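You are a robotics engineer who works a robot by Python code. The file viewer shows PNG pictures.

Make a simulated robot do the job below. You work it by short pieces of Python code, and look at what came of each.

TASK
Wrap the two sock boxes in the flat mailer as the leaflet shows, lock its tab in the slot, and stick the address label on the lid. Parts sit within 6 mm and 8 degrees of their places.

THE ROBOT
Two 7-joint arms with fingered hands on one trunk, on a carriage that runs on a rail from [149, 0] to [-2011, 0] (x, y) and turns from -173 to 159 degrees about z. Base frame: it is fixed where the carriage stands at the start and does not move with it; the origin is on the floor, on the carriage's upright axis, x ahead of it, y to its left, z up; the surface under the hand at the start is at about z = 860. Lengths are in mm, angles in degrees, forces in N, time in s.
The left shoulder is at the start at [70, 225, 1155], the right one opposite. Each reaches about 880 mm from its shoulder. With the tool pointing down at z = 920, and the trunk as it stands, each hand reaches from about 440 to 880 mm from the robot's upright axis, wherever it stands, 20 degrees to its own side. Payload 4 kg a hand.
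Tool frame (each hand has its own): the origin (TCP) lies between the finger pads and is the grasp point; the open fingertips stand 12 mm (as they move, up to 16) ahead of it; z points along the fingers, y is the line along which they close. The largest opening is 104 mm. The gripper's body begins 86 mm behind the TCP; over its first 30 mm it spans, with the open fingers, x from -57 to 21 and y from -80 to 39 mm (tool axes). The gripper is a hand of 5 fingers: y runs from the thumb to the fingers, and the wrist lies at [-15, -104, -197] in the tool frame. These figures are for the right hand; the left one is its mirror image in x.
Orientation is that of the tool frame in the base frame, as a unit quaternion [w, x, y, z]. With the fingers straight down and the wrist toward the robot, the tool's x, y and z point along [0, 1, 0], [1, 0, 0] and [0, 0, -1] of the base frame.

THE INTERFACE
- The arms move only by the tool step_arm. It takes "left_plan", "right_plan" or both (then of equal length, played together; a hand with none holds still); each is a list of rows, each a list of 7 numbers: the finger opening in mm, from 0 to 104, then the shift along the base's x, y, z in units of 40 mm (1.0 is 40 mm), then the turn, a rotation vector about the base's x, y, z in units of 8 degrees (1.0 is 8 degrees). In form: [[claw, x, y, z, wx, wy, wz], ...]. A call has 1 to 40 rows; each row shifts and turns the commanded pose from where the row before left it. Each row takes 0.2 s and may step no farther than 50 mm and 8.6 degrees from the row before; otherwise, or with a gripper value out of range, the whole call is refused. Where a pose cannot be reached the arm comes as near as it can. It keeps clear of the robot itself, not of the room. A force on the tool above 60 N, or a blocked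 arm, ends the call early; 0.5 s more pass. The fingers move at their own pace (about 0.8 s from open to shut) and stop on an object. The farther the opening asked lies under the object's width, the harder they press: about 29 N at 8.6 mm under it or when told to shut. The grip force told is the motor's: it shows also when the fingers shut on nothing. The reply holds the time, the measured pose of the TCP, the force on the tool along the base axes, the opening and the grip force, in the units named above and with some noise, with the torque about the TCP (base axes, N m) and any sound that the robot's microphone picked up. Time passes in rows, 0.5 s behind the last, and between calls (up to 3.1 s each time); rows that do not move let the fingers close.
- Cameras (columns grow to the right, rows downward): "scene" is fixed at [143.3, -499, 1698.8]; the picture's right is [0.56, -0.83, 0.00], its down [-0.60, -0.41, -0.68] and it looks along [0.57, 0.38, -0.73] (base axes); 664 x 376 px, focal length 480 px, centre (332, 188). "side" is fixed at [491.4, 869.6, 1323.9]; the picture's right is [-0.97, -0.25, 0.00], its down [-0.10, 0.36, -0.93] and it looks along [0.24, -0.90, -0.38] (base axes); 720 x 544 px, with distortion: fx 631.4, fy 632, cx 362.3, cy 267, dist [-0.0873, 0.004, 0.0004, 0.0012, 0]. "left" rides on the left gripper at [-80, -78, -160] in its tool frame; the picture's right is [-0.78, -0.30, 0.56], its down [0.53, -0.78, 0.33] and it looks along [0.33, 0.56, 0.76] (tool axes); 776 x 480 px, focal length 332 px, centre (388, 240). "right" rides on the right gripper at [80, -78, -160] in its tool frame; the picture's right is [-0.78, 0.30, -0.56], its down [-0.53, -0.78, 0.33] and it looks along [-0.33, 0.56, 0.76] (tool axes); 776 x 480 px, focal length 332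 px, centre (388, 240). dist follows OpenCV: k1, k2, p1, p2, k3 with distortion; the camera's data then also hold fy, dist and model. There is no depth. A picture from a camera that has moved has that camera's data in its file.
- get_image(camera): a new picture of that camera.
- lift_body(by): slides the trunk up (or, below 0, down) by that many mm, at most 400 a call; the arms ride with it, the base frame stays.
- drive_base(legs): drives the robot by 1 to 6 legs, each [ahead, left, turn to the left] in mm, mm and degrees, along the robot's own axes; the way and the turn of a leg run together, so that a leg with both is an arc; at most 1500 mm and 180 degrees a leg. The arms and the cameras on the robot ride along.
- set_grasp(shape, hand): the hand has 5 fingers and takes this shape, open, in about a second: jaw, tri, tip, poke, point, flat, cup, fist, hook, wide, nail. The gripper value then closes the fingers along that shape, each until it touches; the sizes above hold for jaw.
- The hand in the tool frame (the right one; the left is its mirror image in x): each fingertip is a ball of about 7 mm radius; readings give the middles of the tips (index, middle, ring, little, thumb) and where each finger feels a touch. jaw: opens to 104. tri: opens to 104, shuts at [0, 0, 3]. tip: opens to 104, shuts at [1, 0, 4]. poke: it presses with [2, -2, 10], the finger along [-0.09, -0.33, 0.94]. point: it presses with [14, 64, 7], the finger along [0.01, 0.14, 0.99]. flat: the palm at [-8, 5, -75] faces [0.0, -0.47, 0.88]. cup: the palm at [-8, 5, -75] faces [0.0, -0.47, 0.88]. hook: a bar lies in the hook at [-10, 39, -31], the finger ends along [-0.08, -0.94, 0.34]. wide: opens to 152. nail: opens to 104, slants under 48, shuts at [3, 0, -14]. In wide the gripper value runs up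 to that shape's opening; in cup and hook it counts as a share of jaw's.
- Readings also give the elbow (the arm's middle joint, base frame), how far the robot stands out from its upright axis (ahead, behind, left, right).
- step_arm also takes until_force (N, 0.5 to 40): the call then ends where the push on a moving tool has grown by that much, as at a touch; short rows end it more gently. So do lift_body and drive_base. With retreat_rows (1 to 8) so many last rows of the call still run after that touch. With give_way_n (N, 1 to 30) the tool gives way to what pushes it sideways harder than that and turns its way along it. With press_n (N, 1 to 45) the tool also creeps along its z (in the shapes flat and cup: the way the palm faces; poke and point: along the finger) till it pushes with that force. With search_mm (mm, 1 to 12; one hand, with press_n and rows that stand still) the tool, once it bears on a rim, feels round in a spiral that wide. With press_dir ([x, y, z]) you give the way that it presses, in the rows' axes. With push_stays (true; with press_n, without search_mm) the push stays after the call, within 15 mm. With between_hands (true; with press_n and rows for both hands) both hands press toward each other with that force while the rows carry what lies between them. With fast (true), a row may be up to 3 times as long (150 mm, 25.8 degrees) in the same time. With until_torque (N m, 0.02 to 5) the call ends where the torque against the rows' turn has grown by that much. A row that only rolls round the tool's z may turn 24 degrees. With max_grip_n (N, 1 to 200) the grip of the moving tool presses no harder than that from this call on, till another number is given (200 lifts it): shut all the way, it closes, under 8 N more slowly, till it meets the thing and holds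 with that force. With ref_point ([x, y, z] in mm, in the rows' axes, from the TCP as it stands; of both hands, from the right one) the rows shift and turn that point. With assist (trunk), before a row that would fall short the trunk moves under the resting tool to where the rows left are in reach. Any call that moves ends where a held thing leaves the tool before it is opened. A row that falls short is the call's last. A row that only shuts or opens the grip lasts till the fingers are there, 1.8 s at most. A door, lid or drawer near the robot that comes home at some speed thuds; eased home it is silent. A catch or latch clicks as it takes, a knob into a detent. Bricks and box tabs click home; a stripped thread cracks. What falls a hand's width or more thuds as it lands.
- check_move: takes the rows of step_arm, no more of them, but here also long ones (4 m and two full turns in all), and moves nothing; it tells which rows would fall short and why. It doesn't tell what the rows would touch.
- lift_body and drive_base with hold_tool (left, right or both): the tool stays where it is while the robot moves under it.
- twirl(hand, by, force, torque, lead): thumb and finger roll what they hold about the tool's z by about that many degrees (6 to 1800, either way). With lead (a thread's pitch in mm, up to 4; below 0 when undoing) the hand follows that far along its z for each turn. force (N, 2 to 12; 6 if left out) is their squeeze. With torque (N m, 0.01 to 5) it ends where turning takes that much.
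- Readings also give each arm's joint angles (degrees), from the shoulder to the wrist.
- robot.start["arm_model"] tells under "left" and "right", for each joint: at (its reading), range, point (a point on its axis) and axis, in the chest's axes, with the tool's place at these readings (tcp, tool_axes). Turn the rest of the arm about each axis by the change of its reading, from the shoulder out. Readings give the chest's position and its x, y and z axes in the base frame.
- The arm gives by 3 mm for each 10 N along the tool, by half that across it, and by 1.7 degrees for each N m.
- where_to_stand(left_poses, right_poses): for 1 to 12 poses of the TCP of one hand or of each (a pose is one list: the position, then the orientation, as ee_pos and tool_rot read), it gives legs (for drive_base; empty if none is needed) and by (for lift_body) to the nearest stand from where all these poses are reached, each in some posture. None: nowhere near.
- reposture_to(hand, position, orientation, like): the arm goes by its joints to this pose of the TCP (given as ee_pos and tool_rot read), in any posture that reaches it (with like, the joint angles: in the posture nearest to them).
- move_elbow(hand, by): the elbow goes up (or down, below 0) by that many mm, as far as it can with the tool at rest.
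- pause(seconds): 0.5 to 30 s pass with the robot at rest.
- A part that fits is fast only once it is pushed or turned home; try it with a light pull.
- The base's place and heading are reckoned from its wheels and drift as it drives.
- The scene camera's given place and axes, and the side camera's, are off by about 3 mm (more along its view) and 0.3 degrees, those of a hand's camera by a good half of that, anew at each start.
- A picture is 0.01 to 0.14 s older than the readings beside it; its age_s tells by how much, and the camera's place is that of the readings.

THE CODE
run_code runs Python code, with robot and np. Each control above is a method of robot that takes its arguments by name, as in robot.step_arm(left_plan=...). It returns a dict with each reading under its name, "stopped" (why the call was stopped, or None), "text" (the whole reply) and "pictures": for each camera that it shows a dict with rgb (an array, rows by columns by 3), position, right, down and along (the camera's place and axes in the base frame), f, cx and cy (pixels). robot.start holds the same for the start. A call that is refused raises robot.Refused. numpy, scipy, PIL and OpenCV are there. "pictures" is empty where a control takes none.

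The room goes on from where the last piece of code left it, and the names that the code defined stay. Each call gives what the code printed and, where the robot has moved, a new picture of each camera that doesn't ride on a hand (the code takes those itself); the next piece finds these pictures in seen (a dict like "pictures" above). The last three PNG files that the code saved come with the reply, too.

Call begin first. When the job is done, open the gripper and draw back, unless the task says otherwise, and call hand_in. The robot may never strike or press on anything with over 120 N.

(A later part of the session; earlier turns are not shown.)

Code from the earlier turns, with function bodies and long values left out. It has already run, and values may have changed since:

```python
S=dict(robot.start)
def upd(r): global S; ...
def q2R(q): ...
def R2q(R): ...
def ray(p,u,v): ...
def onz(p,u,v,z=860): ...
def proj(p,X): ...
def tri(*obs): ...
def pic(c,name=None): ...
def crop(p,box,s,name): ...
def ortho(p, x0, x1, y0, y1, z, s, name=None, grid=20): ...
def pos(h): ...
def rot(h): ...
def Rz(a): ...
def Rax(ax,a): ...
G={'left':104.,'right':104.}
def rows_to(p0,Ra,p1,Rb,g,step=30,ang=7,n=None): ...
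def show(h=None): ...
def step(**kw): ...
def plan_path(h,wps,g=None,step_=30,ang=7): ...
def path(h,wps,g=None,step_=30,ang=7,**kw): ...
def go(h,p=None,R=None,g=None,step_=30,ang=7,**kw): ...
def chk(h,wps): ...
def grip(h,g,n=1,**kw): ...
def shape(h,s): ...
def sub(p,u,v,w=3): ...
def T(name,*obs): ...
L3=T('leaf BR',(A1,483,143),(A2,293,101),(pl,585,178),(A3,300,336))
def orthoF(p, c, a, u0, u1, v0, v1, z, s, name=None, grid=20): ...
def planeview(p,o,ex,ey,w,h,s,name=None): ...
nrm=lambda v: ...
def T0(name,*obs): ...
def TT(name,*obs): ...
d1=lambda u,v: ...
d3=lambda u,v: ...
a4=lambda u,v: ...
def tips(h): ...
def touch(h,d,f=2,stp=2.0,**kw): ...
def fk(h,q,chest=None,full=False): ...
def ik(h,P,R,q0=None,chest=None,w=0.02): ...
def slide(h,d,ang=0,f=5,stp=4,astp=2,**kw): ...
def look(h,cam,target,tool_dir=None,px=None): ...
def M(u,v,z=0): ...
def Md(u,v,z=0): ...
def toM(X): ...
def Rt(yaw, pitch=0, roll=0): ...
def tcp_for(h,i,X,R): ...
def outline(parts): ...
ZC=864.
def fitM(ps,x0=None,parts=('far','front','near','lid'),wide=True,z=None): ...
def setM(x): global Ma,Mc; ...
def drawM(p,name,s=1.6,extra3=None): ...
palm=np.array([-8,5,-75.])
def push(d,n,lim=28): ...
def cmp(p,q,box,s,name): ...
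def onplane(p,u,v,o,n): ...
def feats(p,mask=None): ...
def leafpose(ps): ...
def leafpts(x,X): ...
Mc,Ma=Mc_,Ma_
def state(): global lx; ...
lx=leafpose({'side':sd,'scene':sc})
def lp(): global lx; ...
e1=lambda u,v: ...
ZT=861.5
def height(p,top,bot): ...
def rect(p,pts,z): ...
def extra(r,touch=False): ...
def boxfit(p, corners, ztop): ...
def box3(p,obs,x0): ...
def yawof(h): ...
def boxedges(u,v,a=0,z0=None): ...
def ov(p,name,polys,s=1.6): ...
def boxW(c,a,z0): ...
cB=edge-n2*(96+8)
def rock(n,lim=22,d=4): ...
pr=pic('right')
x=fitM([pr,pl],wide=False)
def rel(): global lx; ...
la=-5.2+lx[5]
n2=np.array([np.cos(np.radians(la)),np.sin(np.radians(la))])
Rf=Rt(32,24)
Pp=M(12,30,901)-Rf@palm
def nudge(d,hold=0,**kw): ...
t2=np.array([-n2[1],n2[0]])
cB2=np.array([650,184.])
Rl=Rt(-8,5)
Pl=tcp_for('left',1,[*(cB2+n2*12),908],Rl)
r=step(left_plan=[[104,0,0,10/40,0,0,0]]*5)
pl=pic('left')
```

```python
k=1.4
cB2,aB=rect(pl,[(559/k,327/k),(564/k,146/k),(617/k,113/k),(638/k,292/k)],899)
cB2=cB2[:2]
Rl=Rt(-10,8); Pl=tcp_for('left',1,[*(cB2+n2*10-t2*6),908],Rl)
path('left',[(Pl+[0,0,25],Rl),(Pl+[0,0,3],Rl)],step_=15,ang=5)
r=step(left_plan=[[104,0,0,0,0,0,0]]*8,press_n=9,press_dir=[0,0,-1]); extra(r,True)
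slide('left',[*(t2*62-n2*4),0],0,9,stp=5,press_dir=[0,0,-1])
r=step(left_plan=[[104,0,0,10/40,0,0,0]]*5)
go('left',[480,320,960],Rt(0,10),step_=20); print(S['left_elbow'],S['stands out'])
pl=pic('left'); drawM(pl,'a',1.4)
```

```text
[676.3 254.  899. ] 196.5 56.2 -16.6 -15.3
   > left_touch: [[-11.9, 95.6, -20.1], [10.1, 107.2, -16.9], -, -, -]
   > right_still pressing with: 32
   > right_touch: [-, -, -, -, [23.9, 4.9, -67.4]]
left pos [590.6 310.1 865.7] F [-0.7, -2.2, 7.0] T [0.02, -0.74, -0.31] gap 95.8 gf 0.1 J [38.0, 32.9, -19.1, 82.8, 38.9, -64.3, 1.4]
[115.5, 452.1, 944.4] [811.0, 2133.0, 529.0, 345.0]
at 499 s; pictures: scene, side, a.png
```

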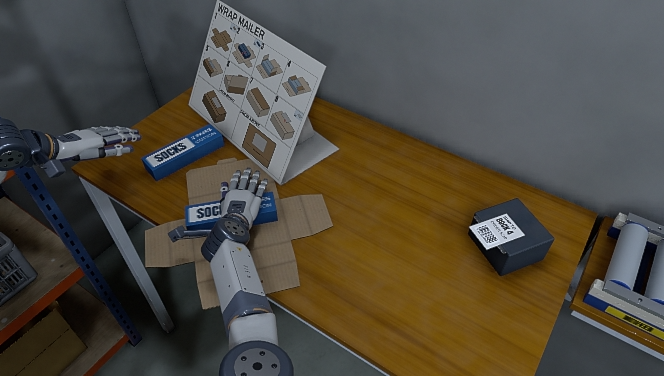

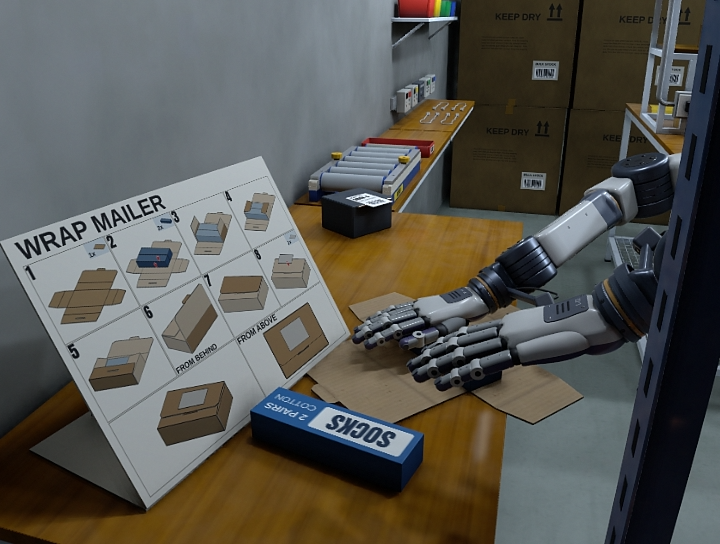

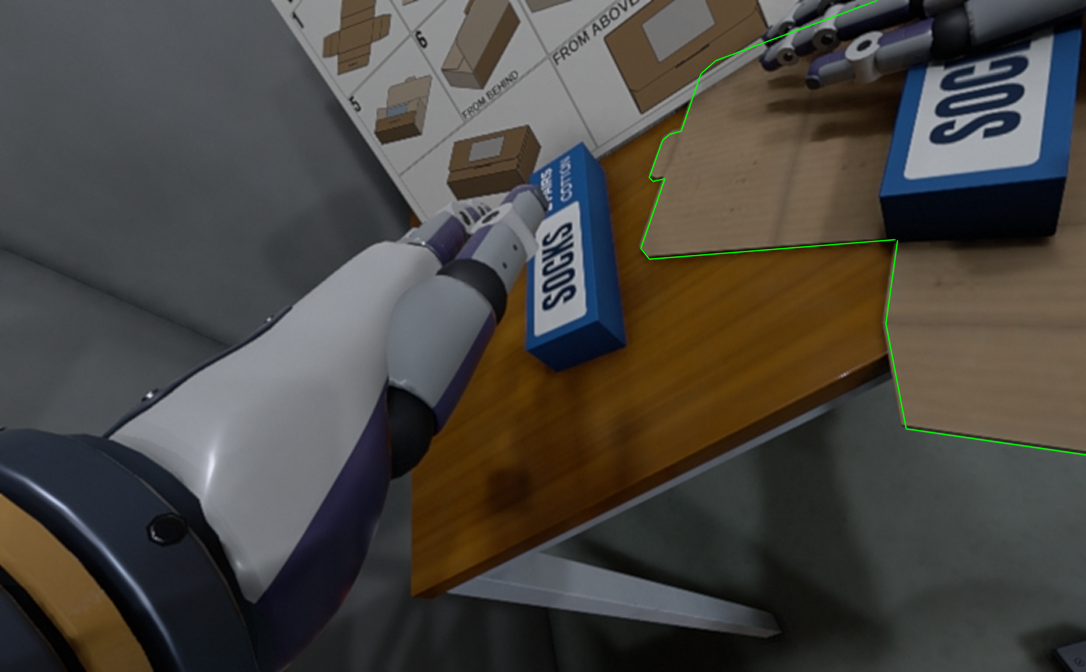

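```python
pts=np.array([onz(pl,u/k,v/k,898) for u,v in [(526,347),(599,320),(584,142)]]); print(pts)
endc=(pts[0]+pts[1])/2; ax=nrm((pts[2]-pts[1])[:2]); print(endc,np.degrees(np.arctan2(ax[1],ax[0])))
Rl=Rt(-12,10); Pl=tcp_for('left',1,[*(endc[:2]-ax*20),881],Rl)
path('left',[(Pl+[-5,0,50],Rl),(Pl,Rl)],step_=15,ang=5); print(S['left_elbow'],S['stands out'])
touch('left',[*(ax*36),0],2.5,1.5); rel()
for k_ in range(5):
    push([*(n2*2.5),0],1); rel()
    if np.linalg.norm(S['left_mean force'])>16: break
```

```text
[[587.9 358.9 898. ]
 [570.8 303.5 898. ]
 [756.6 256.5 898. ]]
[579.4 331.2 898. ] -14.20704246149832
[34.4, 464.4, 920.8] [813.0, 2133.0, 540.0, 345.0]
   > stopped in row 20 (left hand): the force on the tool changed by as much as was asked; the commanded pose now lies on the row's line, as far along as the tool got
touch: stopped in row 20 (left hand): the force on the tool changed by as much as was asked; the commanded pose now lies on the row's line, as far along as the tool got [485.2 338.1 842.9] F [-1.8, 0.2, 0.0]
n [609, 228] shift BR [-73.4 -22.3   1.6] rot [0.09, 0.47, -7.72] corners BR,BL,backR,backL [[726.3, 46.6, 868.1], [823.4, 455.3, 868.2], [920.4, 2.2, 861.9], [1017.2, 410.9, 862.0]]
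mailer [575.1  39.3 -40. ] BR in mailer 111.1 102.8 rel angle -0.0
[487.1 338.2 844.4] [-3.24, 0.53, -0.3] [616.7  79.4 835.7] [0.48, -0.69, 30.83]
n [614, 265] shift BR [-73.3 -22.6   3.2] rot [0.17, 0.93, -7.8] corners BR,BL,backR,backL [[726.4, 46.4, 869.7], [824.1, 454.9, 869.8], [920.4, 1.7, 861.9], [1017.7, 410.2, 862.0]]
mailer [575.8  39.7 -40.2] BR in mailer 110.7 102.3 rel angle 0.13
[488.6 338.9 842.8] [-6.41, 1.75, 0.11] [616.6  79.4 835.7] [1.74, -0.9, 30.68]
n [653, 240] shift BR [-73.4 -23.2   4.2] rot [0.34, 1.23, -7.98] corners BR,BL,backR,backL [[726.3, 45.8, 870.7], [825.2, 454.0, 871.6], [920.1, 0.5, 861.8], [1018.7, 408.8, 862.7]]
mailer [576.2  39.6 -40.4] BR in mailer 110.4 102.0 rel angle 0.15
[491.7 337.  843.7] [-8.08, 2.12, 0.23] [616.9  79.7 836. ] [2.01, -1.66, 30.45]
n [613, 251] shift BR [-73.8 -24.7   4.9] rot [0.69, 1.32, -8.42] corners BR,BL,backR,backL [[725.8, 44.2, 871.4], [828.0, 451.7, 874.7], [919.2, -2.5, 862.0], [1021.0, 405.0, 865.3]]
mailer [575.7  39.2 -40.8] BR in mailer 110.3 101.9 rel angle 0.16
[495.  337.7 842.3] [-8.3, 3.13, -0.04] [616.9  79.5 836. ] [1.7, -2.35, 30.47]
n [589, 254] shift BR [-74.  -26.4   5.3] rot [1.11, 1.41, -8.83] corners BR,BL,backR,backL [[725.7, 42.6, 871.8], [830.8, 449.2, 878.0], [918.7, -5.5, 861.8], [1023.5, 401.2, 868.0]]
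mailer [575.5  39.2 -41.3] BR in mailer 110.6 101.7 rel angle 0.21
[495.7 336.7 843.5] [-8.39, 2.4, 0.19] [617.8  78.8 836.4] [2.68, -2.56, 30.64]
n [593, 251] shift BR [-74.2 -27.7   5.9] rot [1.45, 1.43, -9.15] corners BR,BL,backR,backL [[725.4, 41.2, 872.4], [832.8, 447.3, 881.0], [918.2, -7.8, 862.2], [1025.2, 398.2, 870.8]]
mailer [575.2  38.8 -41.6] BR in mailer 110.7 101.6 rel angle 0.22
at 513 s; pictures: scene, side
```

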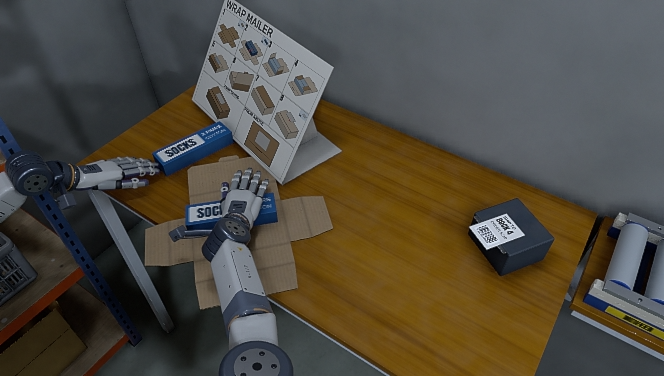

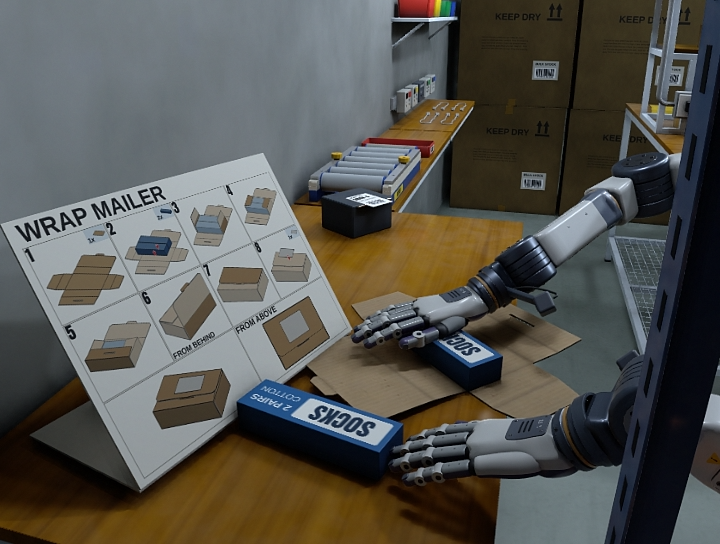

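```python
r=step(left_plan=[[104,*(-n2*3/40),0,0,0,0]]*5+[[104,-4/40,0,14/40,0,0,0]]*5)
r=step(right_plan=[[104,0,0,5/40,0,0,0]]*6+[[104,0,-10/40,15/40,0,0,0]]*4)
go('right',[540,-150,1000],Rt(30))
rel()
pr=pic('right'); x=fitM([pr],wide=False); setM(x); print(x)
Rl=Rt(-10,0); Pl=tcp_for('left',1,M(-60,180,872),Rl)
path('left',[(Pl+[-20,20,70],Rl),(Pl+[0,0,8],Rl)],step_=15,ang=5)
touch('left',[0,0,-14],2,1); lp()
for k_ in range(3):
    r=step(left_plan=[[104,0,0,-2/40,0,0,0]]+[[104,0,0,0,0,0,0]]*8); print(S['left_mean force']); lp()
```

```text
n [598, 202] shift BR [-74.2 -27.8  -0. ] rot [-0.01, -0.04, -9.57] corners BR,BL,backR,backL [[725.5, 41.2, 866.4], [835.7, 446.5, 866.5], [918.0, -9.5, 862.1], [1028.0, 395.8, 862.1]]
mailer [573.   39.8 -42.4] BR in mailer 111.7 103.8 rel angle 0.54
[571.8  40.4 -42.2]
touch: None [538.3 221.  848.4] F [0.0, -0.2, 0.9]
n [595, 196] shift BR [-74.3 -27.8  -0.1] rot [-0.0, -0.03, -9.57] corners BR,BL,backR,backL [[725.4, 41.2, 866.4], [835.7, 446.5, 866.5], [918.0, -9.5, 862.0], [1027.9, 395.8, 862.1]]
[0.02, 0.4, 1.76]
n [575, 217] shift BR [-74.3 -27.7   1. ] rot [0.07, 0.3, -9.56] corners BR,BL,backR,backL [[725.4, 41.2, 867.5], [835.6, 446.6, 867.6], [918.0, -9.4, 861.9], [1027.8, 396.0, 862.1]]
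[0.16, 0.01, 3.64]
n [627, 226] shift BR [-74.2 -27.9   2.3] rot [0.12, 0.64, -9.54] corners BR,BL,backR,backL [[725.5, 41.1, 868.8], [835.5, 446.5, 868.8], [918.0, -9.5, 862.0], [1027.8, 395.9, 862.0]]
[-0.35, 0.33, 5.0]
n [637, 203] shift BR [-74.2 -27.8   3.1] rot [0.17, 0.88, -9.54] corners BR,BL,backR,backL [[725.5, 41.2, 869.6], [835.6, 446.6, 869.6], [918.0, -9.4, 862.0], [1027.7, 396.0, 862.0]]
at 536 s; pictures: scene, side
```

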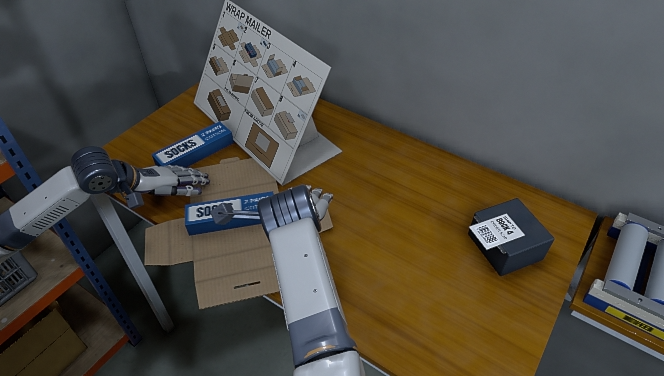

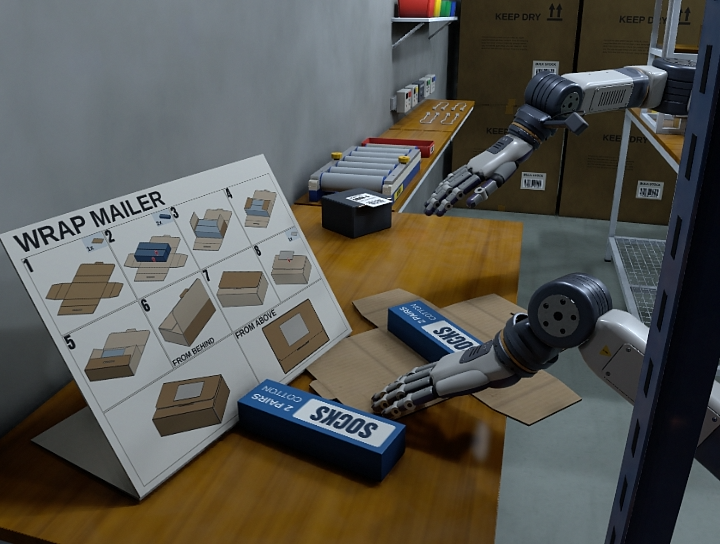

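```python
r=step(left_plan=[[104,0,0,10/40,0,0,0]]*6)
go('left',[450,240,1000],Rt(-5,20),step_=20)
shape('left','jaw')
pin=M(-180,8,863); print(pin, M(-200,49),M(-200,-49))
Rp=Rt(-15,76)
wp=[([400,215,950],Rt(-10,50)),(pin+[-75,25,10],Rp),(pin+[-55,15,0],Rp)]
q=ik('left',pin,Rp); print(q,fk('left',q[0],full=True)[2][3])
chk('left',wp+[(pin,Rp),(pin+[10,90,0],Rt(-28,76))])
path('left',wp,g=40,step_=18,ang=5); show('left'); print(S['left_elbow'],S['stands out'])
pl=pic('left'); drawM(pl,'a',1.3)
```

```text
pos err [ 2.1 -0.6 -3.3]
[443.7 167.1 863. ] [456.4 210.9   0. ] [390.7 138.3   0. ]
(array([ -0.1,  37.8, -37.1, 104.2,  64.3,  39.8, -37.6]), np.float64(0.0003774214652282992), np.float64(39.82373521308284)) [-13.1 423.7 879.8]
every row is in reach
left fingertips at the last pose, as now bent (base frame): [[466.0, 243.0, 922.0], [475.0, 257.0, 924.0], [479.0, 274.0, 927.0], [469.0, 299.0, 930.0], [442.0, 254.0, 814.0]]
left pos [389.1 180.6 865.3] F [0.9, -0.6, 0.5] T [-0.02, -0.02, 0.02] gap 38.3 gf 0.0 J [-21.9, 9.2, -2.0, 111.4, -13.8, 26.0, 23.3]
[-135.6, 278.4, 836.9] [751.0, 2133.0, 334.0, 515.0]
at 544 s; pictures: scene, side, a.png
```

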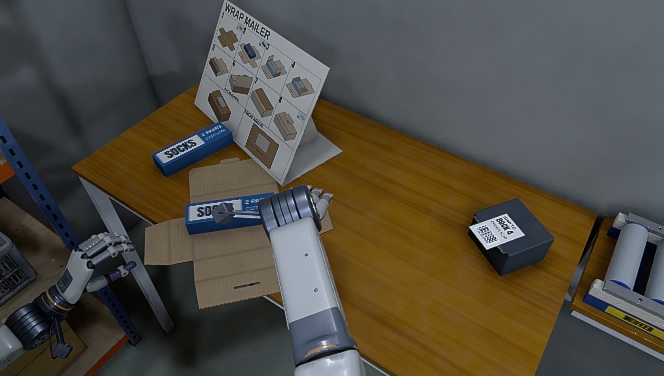

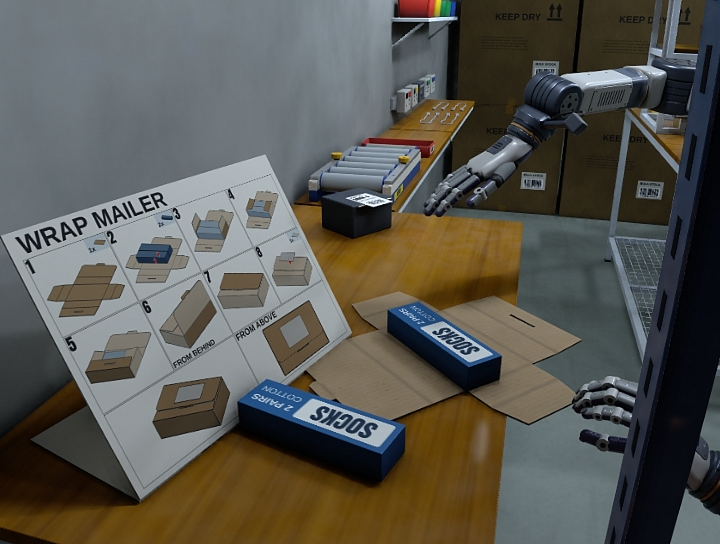

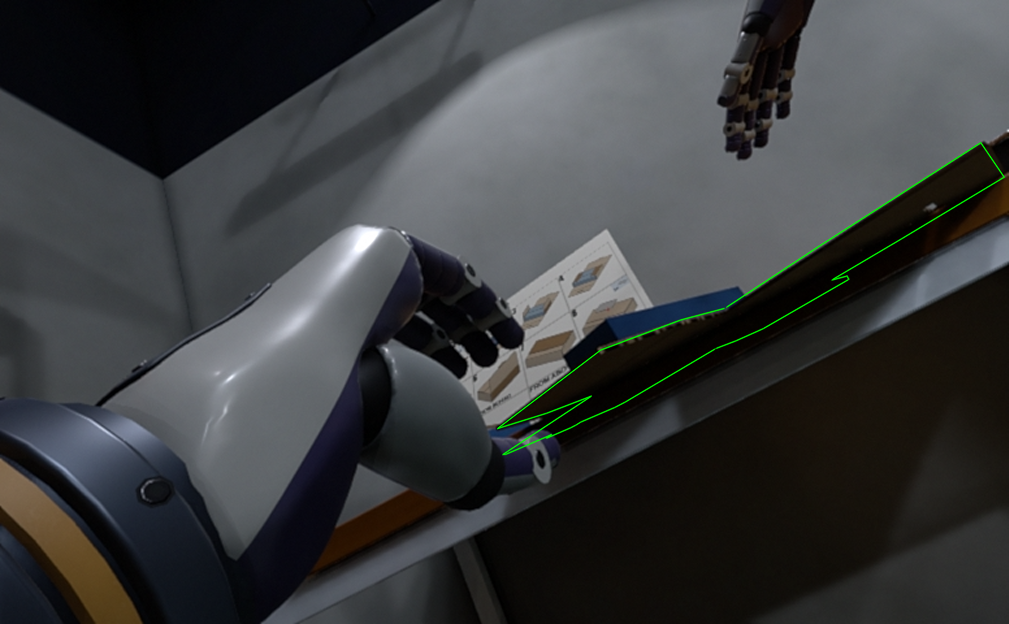

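```python
go('left',[440,160,863.5],Rp,step_=8)
r=grip('left',0,1,max_grip_n=25); r=grip('left',0,3); extra(r,True); show('left')
rel()
def mv(h,d,ang=0,stp=4,still=2,**kw):
    d=np.array(d,float); n=int(max(1,np.ceil(np.linalg.norm(d)/stp),np.ceil(abs(ang)/2)))
    rows=[[G[h]]+list(map(float,d/n/40))+[0,0,ang/n/8]]*n+[[G[h],0,0,0,0,0,0]]*still
    r=step(**{h+'_plan':rows},**kw); print(pos(h),S.get(h+'_mean force'),S[h+'_wrist_torque']); return r
mv('left',[5,35,0],-5); rel()
mv('left',[8,25,0],-4); rel()
```

```text
> left_touch: [[-7.3, -0.9, 3.3], [12.6, 0.9, 5.4], [28.2, -0.9, 1.1], -, [0.4, -3.6, 1.0]]
left pos [439.5 161.2 863.8] F [0.7, -0.1, 2.1] T [0.09, -0.16, -0.09] gap 0.0 gf 24.8 J [-12.8, 7.3, -4.9, 104.7, -14.7, 23.6, 22.3]
n [599, 228] shift BR [-74.4 -27.7  -0. ] rot [-0.0, -0.03, -9.67] corners BR,BL,backR,backL [[725.3, 41.3, 866.5], [836.3, 446.4, 866.5], [917.8, -9.7, 862.1], [1028.4, 395.4, 862.1]]
mailer [572.4  40.7 -42.4] BR in mailer 112.5 103.6 rel angle 0.51
[444.6 196.1 864.3] [-0.28, -1.83, 2.64] [0.12, -0.2, -0.04]
n [565, 142] shift BR [-78.7 -17.   -0.3] rot [0.03, -0.06, -13.98] corners BR,BL,backR,backL [[721.0, 52.0, 866.2], [862.1, 447.7, 866.5], [909.1, -13.4, 861.9], [1049.9, 382.4, 862.2]]
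mailer [567.9  64.6 -47.1] BR in mailer 113.4 103.7 rel angle 0.92
[452.5 222.3 864.2] [-0.55, -0.92, 2.1] [0.11, -0.17, -0.08]
n [500, 104] shift BR [-80.8 -11.8  -0.6] rot [0.03, -0.18, -17.72] corners BR,BL,backR,backL [[718.9, 57.2, 865.9], [885.4, 442.8, 866.4], [902.3, -20.3, 861.9], [1068.6, 365.4, 862.5]]
mailer [566.8  80.9 -51.1] BR in mailer 114.0 103.4 rel angle 1.12
at 554 s; pictures: scene, side
```

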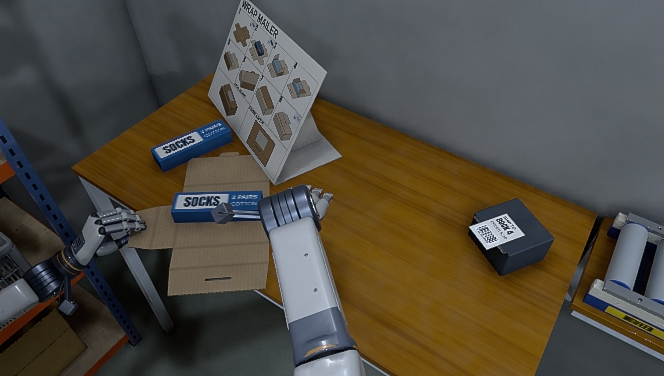

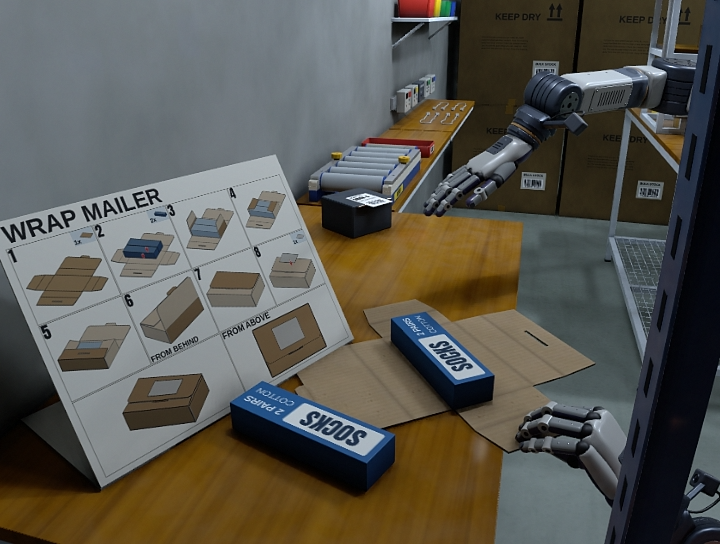

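```python
mv('left',[3,8,0],-1); rel()
for k_ in range(5):
    mv('left',[2.5,0.6,0],0,still=3); rel()
    if np.linalg.norm(S['left_mean force'])>16: break
```

```text
[454.6 229.9 863.4] [-0.93, -1.97, 2.95] [0.12, -0.2, -0.06]
n [489, 109] shift BR [-81.6 -10.1  -0.8] rot [0.03, -0.18, -18.71] corners BR,BL,backR,backL [[718.1, 58.9, 865.7], [891.3, 441.6, 866.3], [900.1, -21.7, 861.8], [1073.1, 361.0, 862.4]]
mailer [566.   86.3 -52.2] BR in mailer 114.8 103.4 rel angle 1.25
[455.2 230.7 864.1] [-5.18, -1.44, 2.61] [0.14, -0.21, -0.05]
n [520, 111] shift BR [-81.6 -10.   -0.7] rot [0.03, -0.15, -18.84] corners BR,BL,backR,backL [[718.1, 59.0, 865.8], [892.2, 441.3, 866.3], [900.0, -22.0, 861.8], [1073.8, 360.3, 862.3]]
mailer [566.1  86.9 -52.4] BR in mailer 114.8 103.4 rel angle 1.35
[458.2 231.5 864. ] [-7.6, -1.04, 1.92] [0.07, -0.17, -0.02]
n [506, 113] shift BR [-80.4 -11.1  -0.8] rot [0.02, -0.21, -18.62] corners BR,BL,backR,backL [[719.2, 57.9, 865.7], [891.9, 440.8, 866.2], [901.4, -22.5, 861.9], [1073.8, 360.5, 862.4]]
mailer [566.5  87.2 -52.7] BR in mailer 115.9 103.8 rel angle 1.82
[458.1 232.4 862.8] [-10.2, -0.94, 1.8] [0.05, -0.14, -0.02]
n [510, 111] shift BR [-79.5 -12.2  -0.6] rot [0.04, -0.16, -18.36] corners BR,BL,backR,backL [[720.2, 56.8, 865.9], [891.1, 440.5, 866.5], [902.8, -22.8, 861.9], [1073.4, 361.0, 862.5]]
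mailer [567.3  86.6 -52.9] BR in mailer 116.1 103.9 rel angle 2.25
[459.7 230.6 865. ] [-11.92, -1.54, 1.46] [0.06, -0.13, -0.01]
n [502, 97] shift BR [-78.  -13.8  -0.7] rot [0.05, -0.18, -18.1] corners BR,BL,backR,backL [[721.7, 55.2, 865.8], [890.8, 439.7, 866.5], [904.6, -23.5, 861.8], [1073.5, 361.1, 862.5]]
mailer [568.2  86.3 -53.2] BR in mailer 116.9 104.2 rel angle 2.83
[462.3 232.  864.5] [-11.99, -1.83, 1.92] [0.09, -0.1, -0.1]
n [476, 127] shift BR [-76.4 -15.7  -0.7] rot [-0.0, -0.17, -17.9] corners BR,BL,backR,backL [[723.3, 53.3, 865.8], [891.0, 438.4, 866.1], [906.5, -24.8, 861.9], [1073.9, 360.4, 862.2]]
mailer [569.3  86.4 -53.6] BR in mailer 118.0 104.3 rel angle 3.48
at 560 s; pictures: scene, side
```

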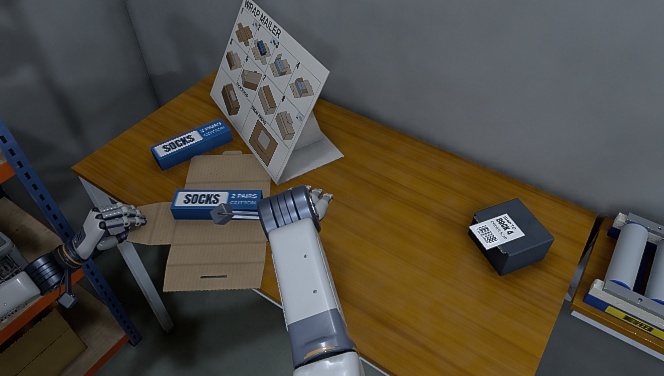

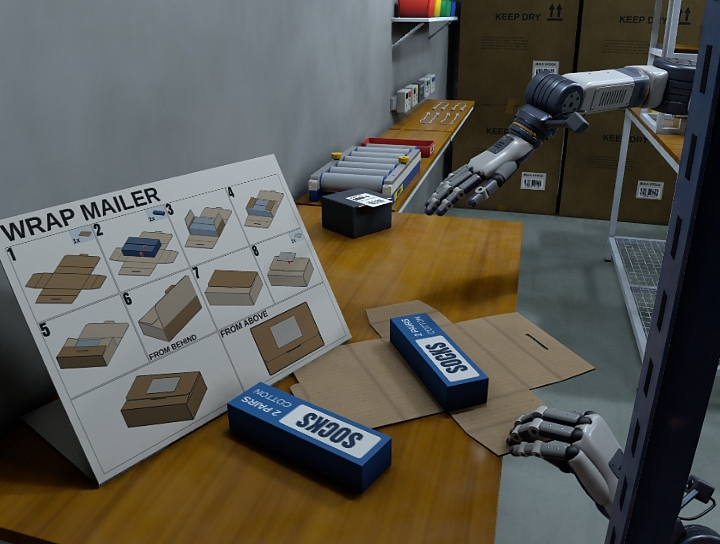

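```python
for k_ in range(4):
    upd(robot.pause(seconds=5)); print(pos('left'),S['left_mean force']); rel()
```

```text
[466.7 233.7 863.3] [-6.13, -0.52, 1.85]
n [497, 138] shift BR [-73.2 -19.   -0.7] rot [0.04, -0.14, -17.25] corners BR,BL,backR,backL [[726.5, 50.0, 865.8], [889.9, 437.0, 866.4], [910.5, -26.0, 861.8], [1073.6, 361.1, 862.3]]
mailer [571.2  86.5 -54.5] BR in mailer 119.9 105.2 rel angle 4.98
[467.2 233.8 863.2] [-2.98, 0.25, 1.72]
n [508, 138] shift BR [-73.1 -19.2  -0.5] rot [0.03, -0.13, -17.22] corners BR,BL,backR,backL [[726.5, 49.8, 866.0], [889.7, 436.9, 866.4], [910.7, -26.0, 861.9], [1073.6, 361.1, 862.3]]
mailer [571.5  86.5 -54.5] BR in mailer 119.9 105.0 rel angle 5.04
[466.6 233.8 863.6] [-2.55, 0.58, 1.58]
n [481, 129] shift BR [-72.8 -19.3  -0.5] rot [0.04, -0.13, -17.15] corners BR,BL,backR,backL [[726.9, 49.7, 866.0], [889.6, 436.9, 866.5], [911.1, -26.0, 861.9], [1073.5, 361.3, 862.4]]
mailer [571.7  86.3 -54.5] BR in mailer 119.9 105.1 rel angle 5.13
[466.7 233.7 863.6] [-1.99, 0.64, 1.38]
n [469, 137] shift BR [-72.7 -19.4  -0.5] rot [0.03, -0.14, -17.13] corners BR,BL,backR,backL [[727.0, 49.6, 866.0], [889.6, 436.9, 866.5], [911.2, -26.0, 861.9], [1073.5, 361.4, 862.4]]
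mailer [571.8  86.1 -54.5] BR in mailer 119.8 105.2 rel angle 5.15
at 580 s; pictures: scene, side
```

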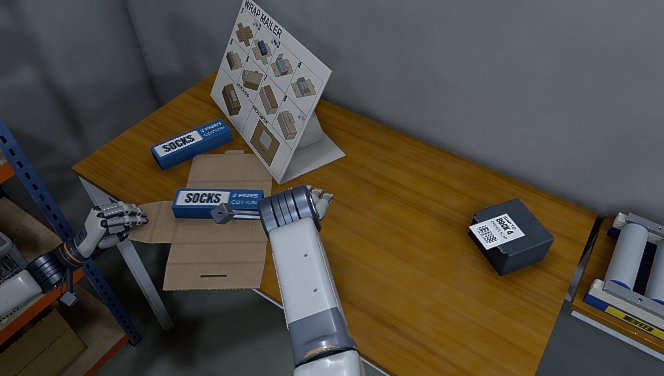

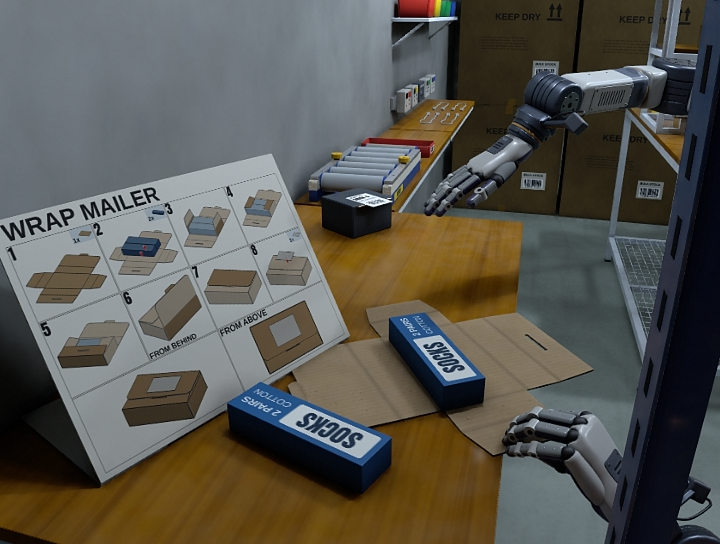

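```python
import time
def relq():
    global lx,mx
    sc=pic('scene'); sd=pic('side')
    import io,contextlib
    with contextlib.redirect_stdout(io.StringIO()): lx=leafpose({'side':sd,'scene':sc})
    mx=fitM([sc,sd],x0=mx,wide=False)
    Rm=Rz(mx[2])[:2,:2]; BR=leafpts(lx,[L3])[0][:2]; a=np.radians(-5.65+lx[5]); n=np.array([np.cos(a),np.sin(a)])
    dep=[(mx[:2]+Rm@q-BR)@n for q in ([101.5,204],[91,214.5],[101.5,118.5],[20,230])]
    print('t',S['time_s'],'leaf',BR,round(lx[5],2),'z',round(lx[2],1),'mailer',mx,'rel',round(lx[5]-(mx[2]+32.25),2),'depth corner/wall/tab',np.round(dep,1))
mx=np.array([571.8,86.1,-54.5]); relq()
t0=time.time()
mv('left',[-6,0,0],0,still=3); relq()
for k_ in range(3):
    r=step(left_plan=[[0,-0.05/40,0,0,0,0,0]]*40); 
    r=step(left_plan=[[0,-0.05/40,0,0,0,0,0]]*36+[[0,0,0,0,0,0,0]]*4); print(pos('left'),S['left_mean force']); relq()
print(time.time()-t0)
```

```text
t 579.7 leaf [726.9  49.6] -17.13 z -0.5 mailer [571.8  86.1 -54.5] rel 5.14 depth corner/wall/tab [ 36.5  33.1  -8.5 -19.1]
[463.7 230.8 863.1] [1.71, -0.59, 1.39] [0.06, -0.19, -0.06]
t 580.9 leaf [724.  50.] -16.73 z -0.5 mailer [568.6  85.3 -54.1] rel 5.11 depth corner/wall/tab [ 36.4  32.9  -8.6 -19.3]
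[454.5 232.3 864.3] [2.05, -0.49, 2.23]
t 597.5 leaf [716.9  51.8] -16.84 z -0.5 mailer [561.3  86.7 -53.9] rel 4.85 depth corner/wall/tab [ 36.   32.5  -8.6 -20. ]
[448.4 232.5 864.1] [1.96, -0.59, 1.96]
t 614.0 leaf [709.8  52.8] -16.85 z -0.3 mailer [554.8  86.3 -53.6] rel 4.55 depth corner/wall/tab [ 36.3  32.7  -7.9 -20. ]
[440.1 233.8 863.5] [2.57, -0.33, 2.39]
t 630.2 leaf [702.7  54.1] -16.9 z -0.3 mailer [547.6  87.2 -53.4] rel 4.25 depth corner/wall/tab [ 35.8  32.1  -8.1 -20.9]
91.15412664413452
at 630 s; pictures: scene, side
```

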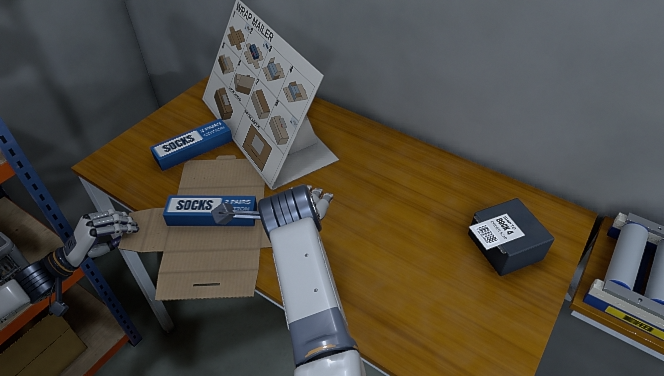

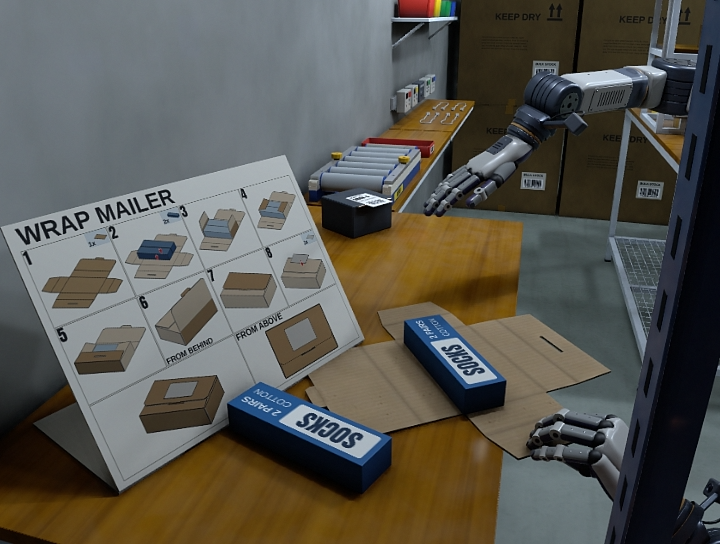

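```python
grip('left',40,1); go('left',pos('left')+[-70,15,0],step_=10)
setM(mx)
shape('right','jaw')
go('right',[560,-20,1000],Rt(35))
pr=pic('right'); x=fitM([pr],wide=False); print(x); setM(x)
drawM(pr,'a',1.6,extra3=boxedges(-5,36,-2))
```

```text
pos err [ 0.8 -0.2  3.6]
[548.2  89.9 -53.3]
at 636 s; pictures: scene, side, a.png
```

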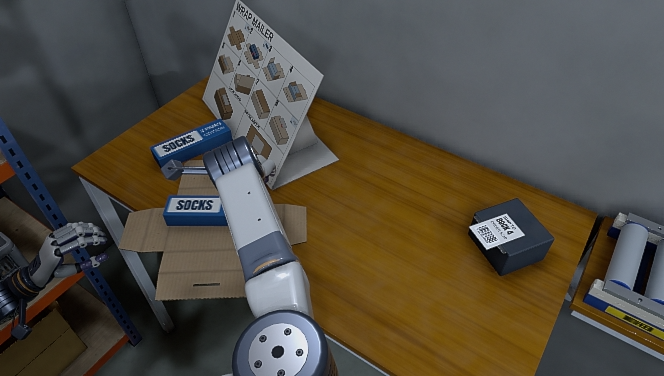

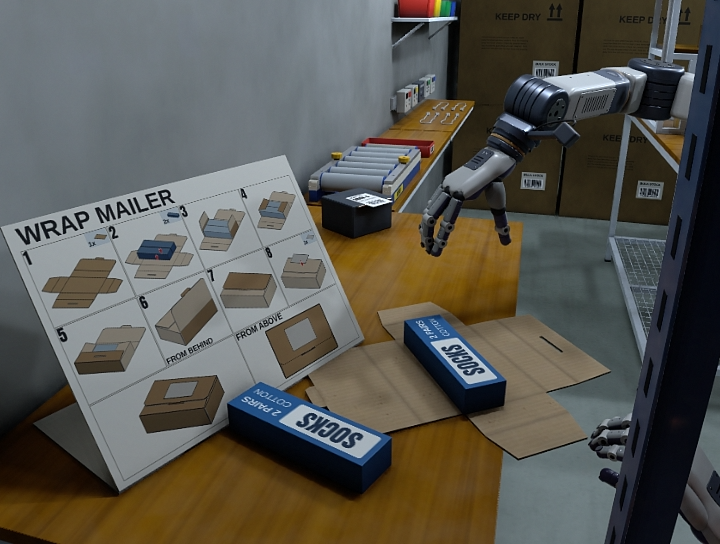

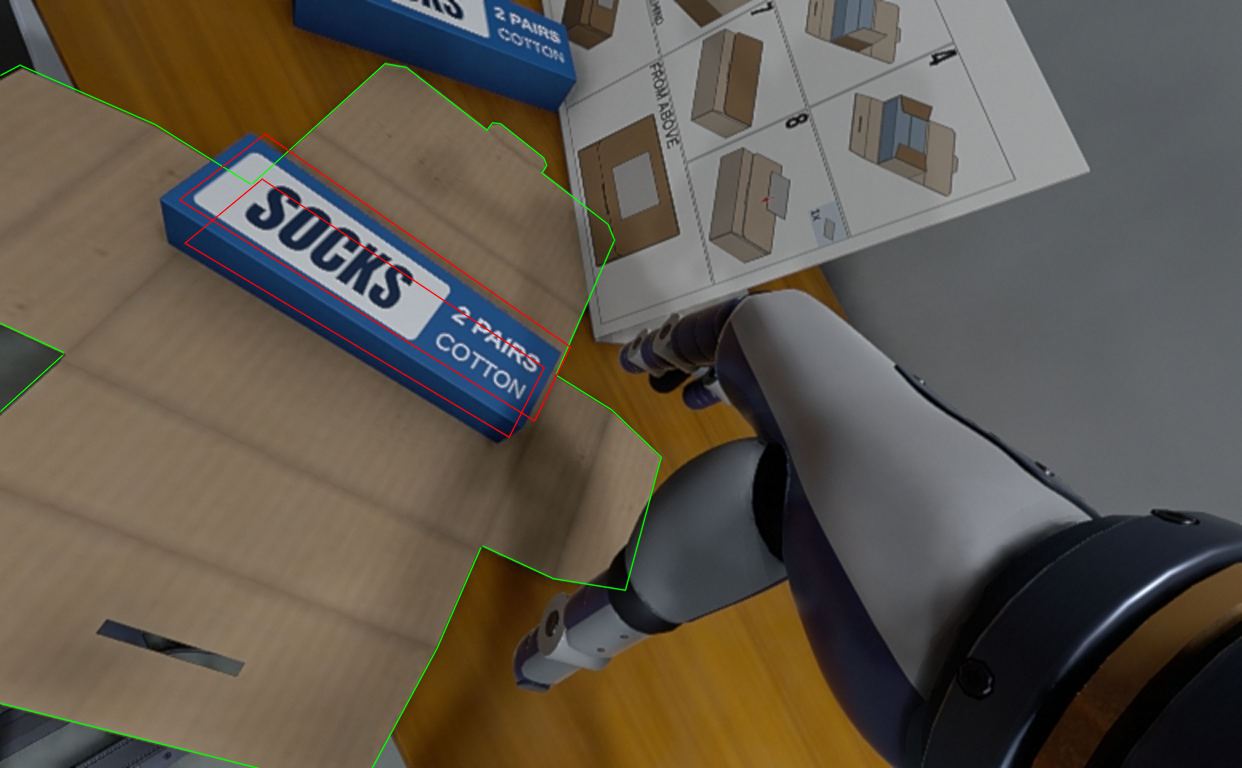

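```python
import inspect
show()
ps=pic('scene','s.png'); pd=pic('side','d.png'); pr=pic('right','r.png')
```

```text
left pos [368.5 248.1 863.1] F [-0.8, -0.7, 0.8] T [-0.02, 0.02, 0.02] gap 40.8 gf 0.0 J [-24.1, 25.2, 2.8, 107.1, -7.8, 36.1, 35.0]
right pos [ 560.8  -20.2 1003.6] F [-0.4, 0.0, 0.2] T [-0.03, -0.02, 0.01] gap 102.0 gf 0.0 J [98.9, 24.1, -96.3, 80.3, 83.3, -54.8, 25.8]
at 636 s; pictures: s.png.png, d.png.png, r.png.png
```

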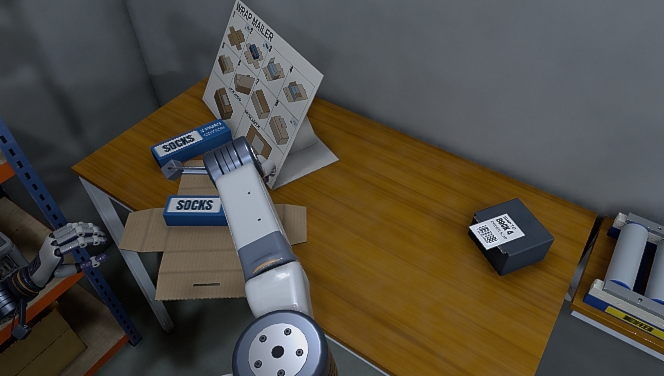

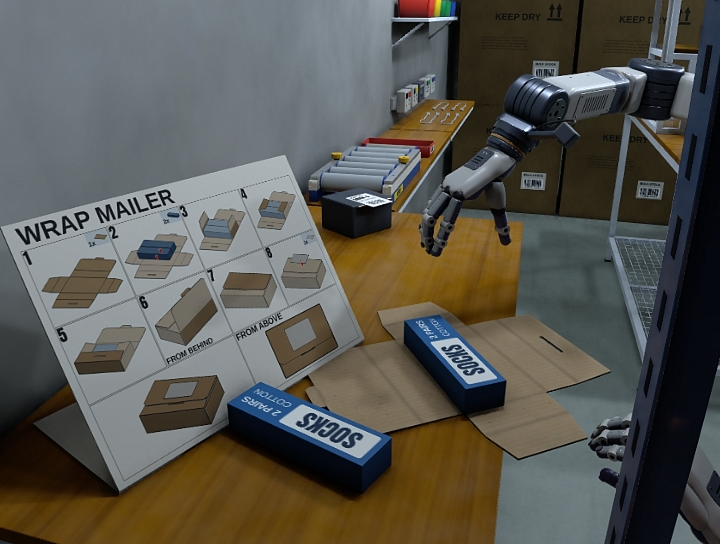

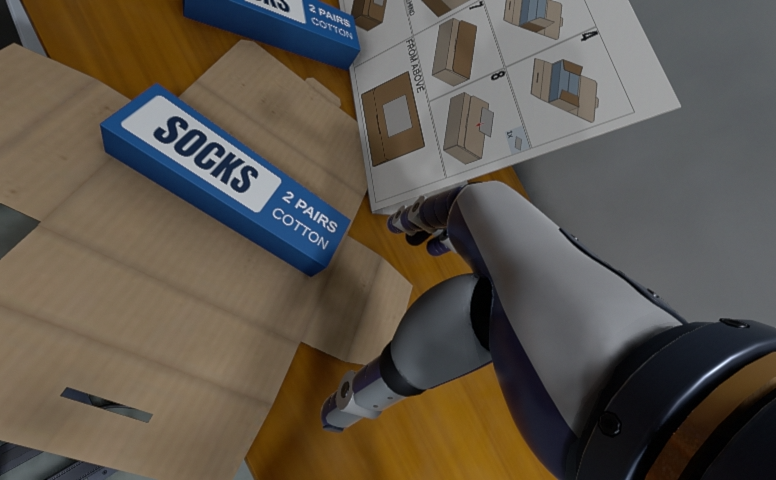

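```python
relq(); print(lx)
setM(mx)
Rr=Rt(Ma+90,-5)
tp=tcp_for('right',1,M(76,100,ZC+7+45),Rr); print(tp)
go('right',tp+[0,0,40],Rr,g=104)
go('right',tp,Rr)
print(np.round([toM(t) for t in tips('right')],1) if True else '')
pic('side','d'); pic('right','r')
```

```text
t 636.2 leaf [702.7  54. ] -16.91 z -0.3 mailer [547.4  87.6 -53.4] rel 4.28 depth corner/wall/tab [ 35.5  31.9  -8.4 -21.1]
[-97.  -15.   -0.3   0.   -0.1 -16.9]
[618.5  59.5 925.4]
[[ 58.7  98.2 915.3]
 [ 75.6  99.1 914.4]
 [ 93.1 100.  918.3]
 [107.5  97.9 937.4]
 [ 63.7 -19.6 927.1]]
at 639 s; pictures: scene, side, d.png, r.png
```

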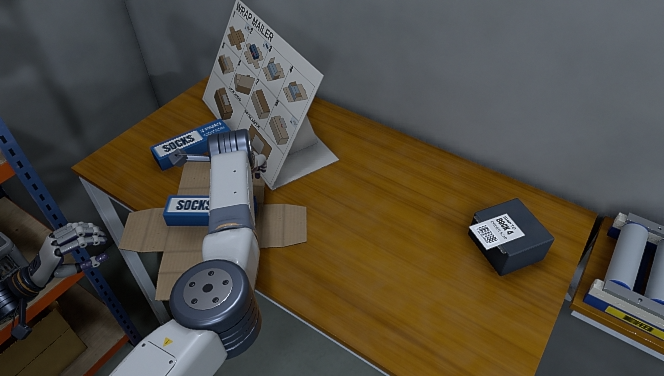

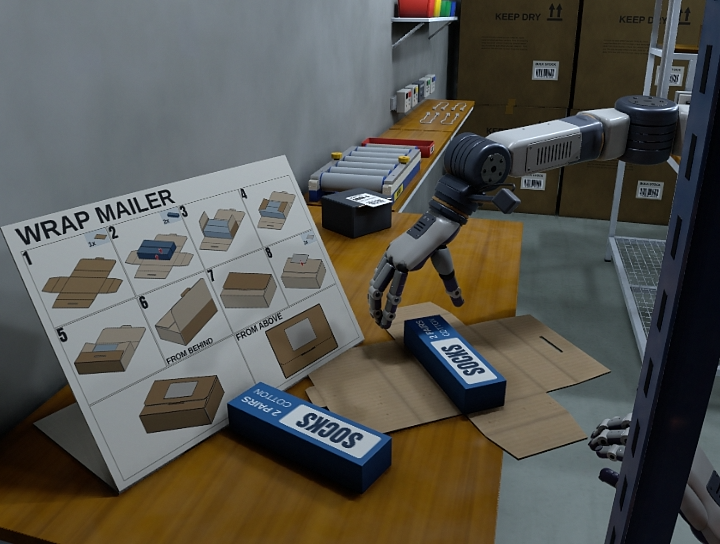

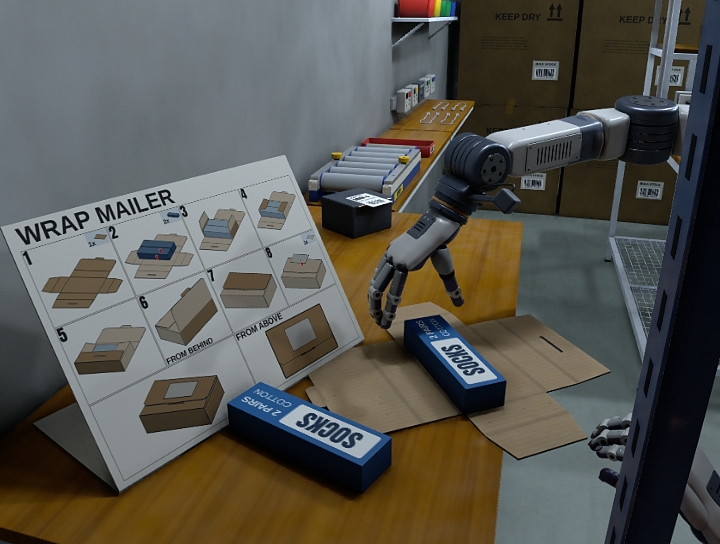

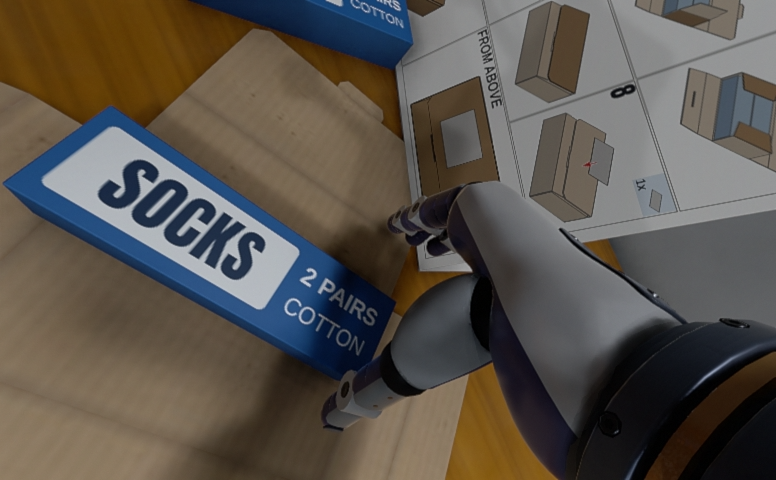

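```python
go('right',pos('right')+[0,0,-32])
r=touch('right',[0,0,-16],f=1.0,stp=1.0)
print(np.round([toM(t) for t in tips('right')],1))
for i in range(6):
    mv('right',[0,0,-1.0],still=3); print(np.round(tips('right')[:2,2],1) if isinstance(tips('right'),np.ndarray) else '')
    if S['right_wrist_force'][2]>16: break
relq(); print(lx)
pic('right','r')
```

```text
> stopped in row 15 (right hand): the force on the tool changed by as much as was asked; the commanded pose now lies on the row's line, as far along as the tool got
touch: stopped in row 15 (right hand): the force on the tool changed by as much as was asked; the commanded pose now lies on the row's line, as far along as the tool got [616.9  60.6 880.5] F [0.0, 0.0, 2.0]
[[ 57.1  98.5 872. ]
 [ 73.9  98.  871.2]
 [ 91.5 100.3 874.9]
 [106.   98.1 894.1]
 [ 62.2 -19.3 883.6]]
[617.1  60.8 880.3] [0.0, 0.07, 2.14] [0.04, -0.09, -0.03]
[872.  871.1]
[617.4  59.7 878.4] [0.13, 0.19, 2.32] [0.1, -0.19, -0.01]
[870.1 870.7]
[617.5  60.  878.5] [-0.33, -0.68, 4.81] [0.12, -0.24, -0.02]
[870.7 870.2]
[617.9  60.7 880.9] [-0.84, -0.88, 5.81] [0.17, -0.29, -0.05]
[873.2 872.7]
[618.   61.  879.7] [-0.69, -1.95, 7.24] [0.18, -0.31, -0.03]
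[872.1 873. ]
[617.8  61.  880.2] [-1.74, -2.01, 8.38] [0.16, -0.43, -0.03]
[872.8 872.3]
t 649.2 leaf [702.7  54.2] -16.9 z -0.4 mailer [549.1  87.1 -53. ] rel 3.84 depth corner/wall/tab [ 36.4  32.6  -6.9 -20.7]
[-97.  -14.8  -0.4   0.   -0.1 -16.9]
at 649 s; pictures: scene, side, r.png
```

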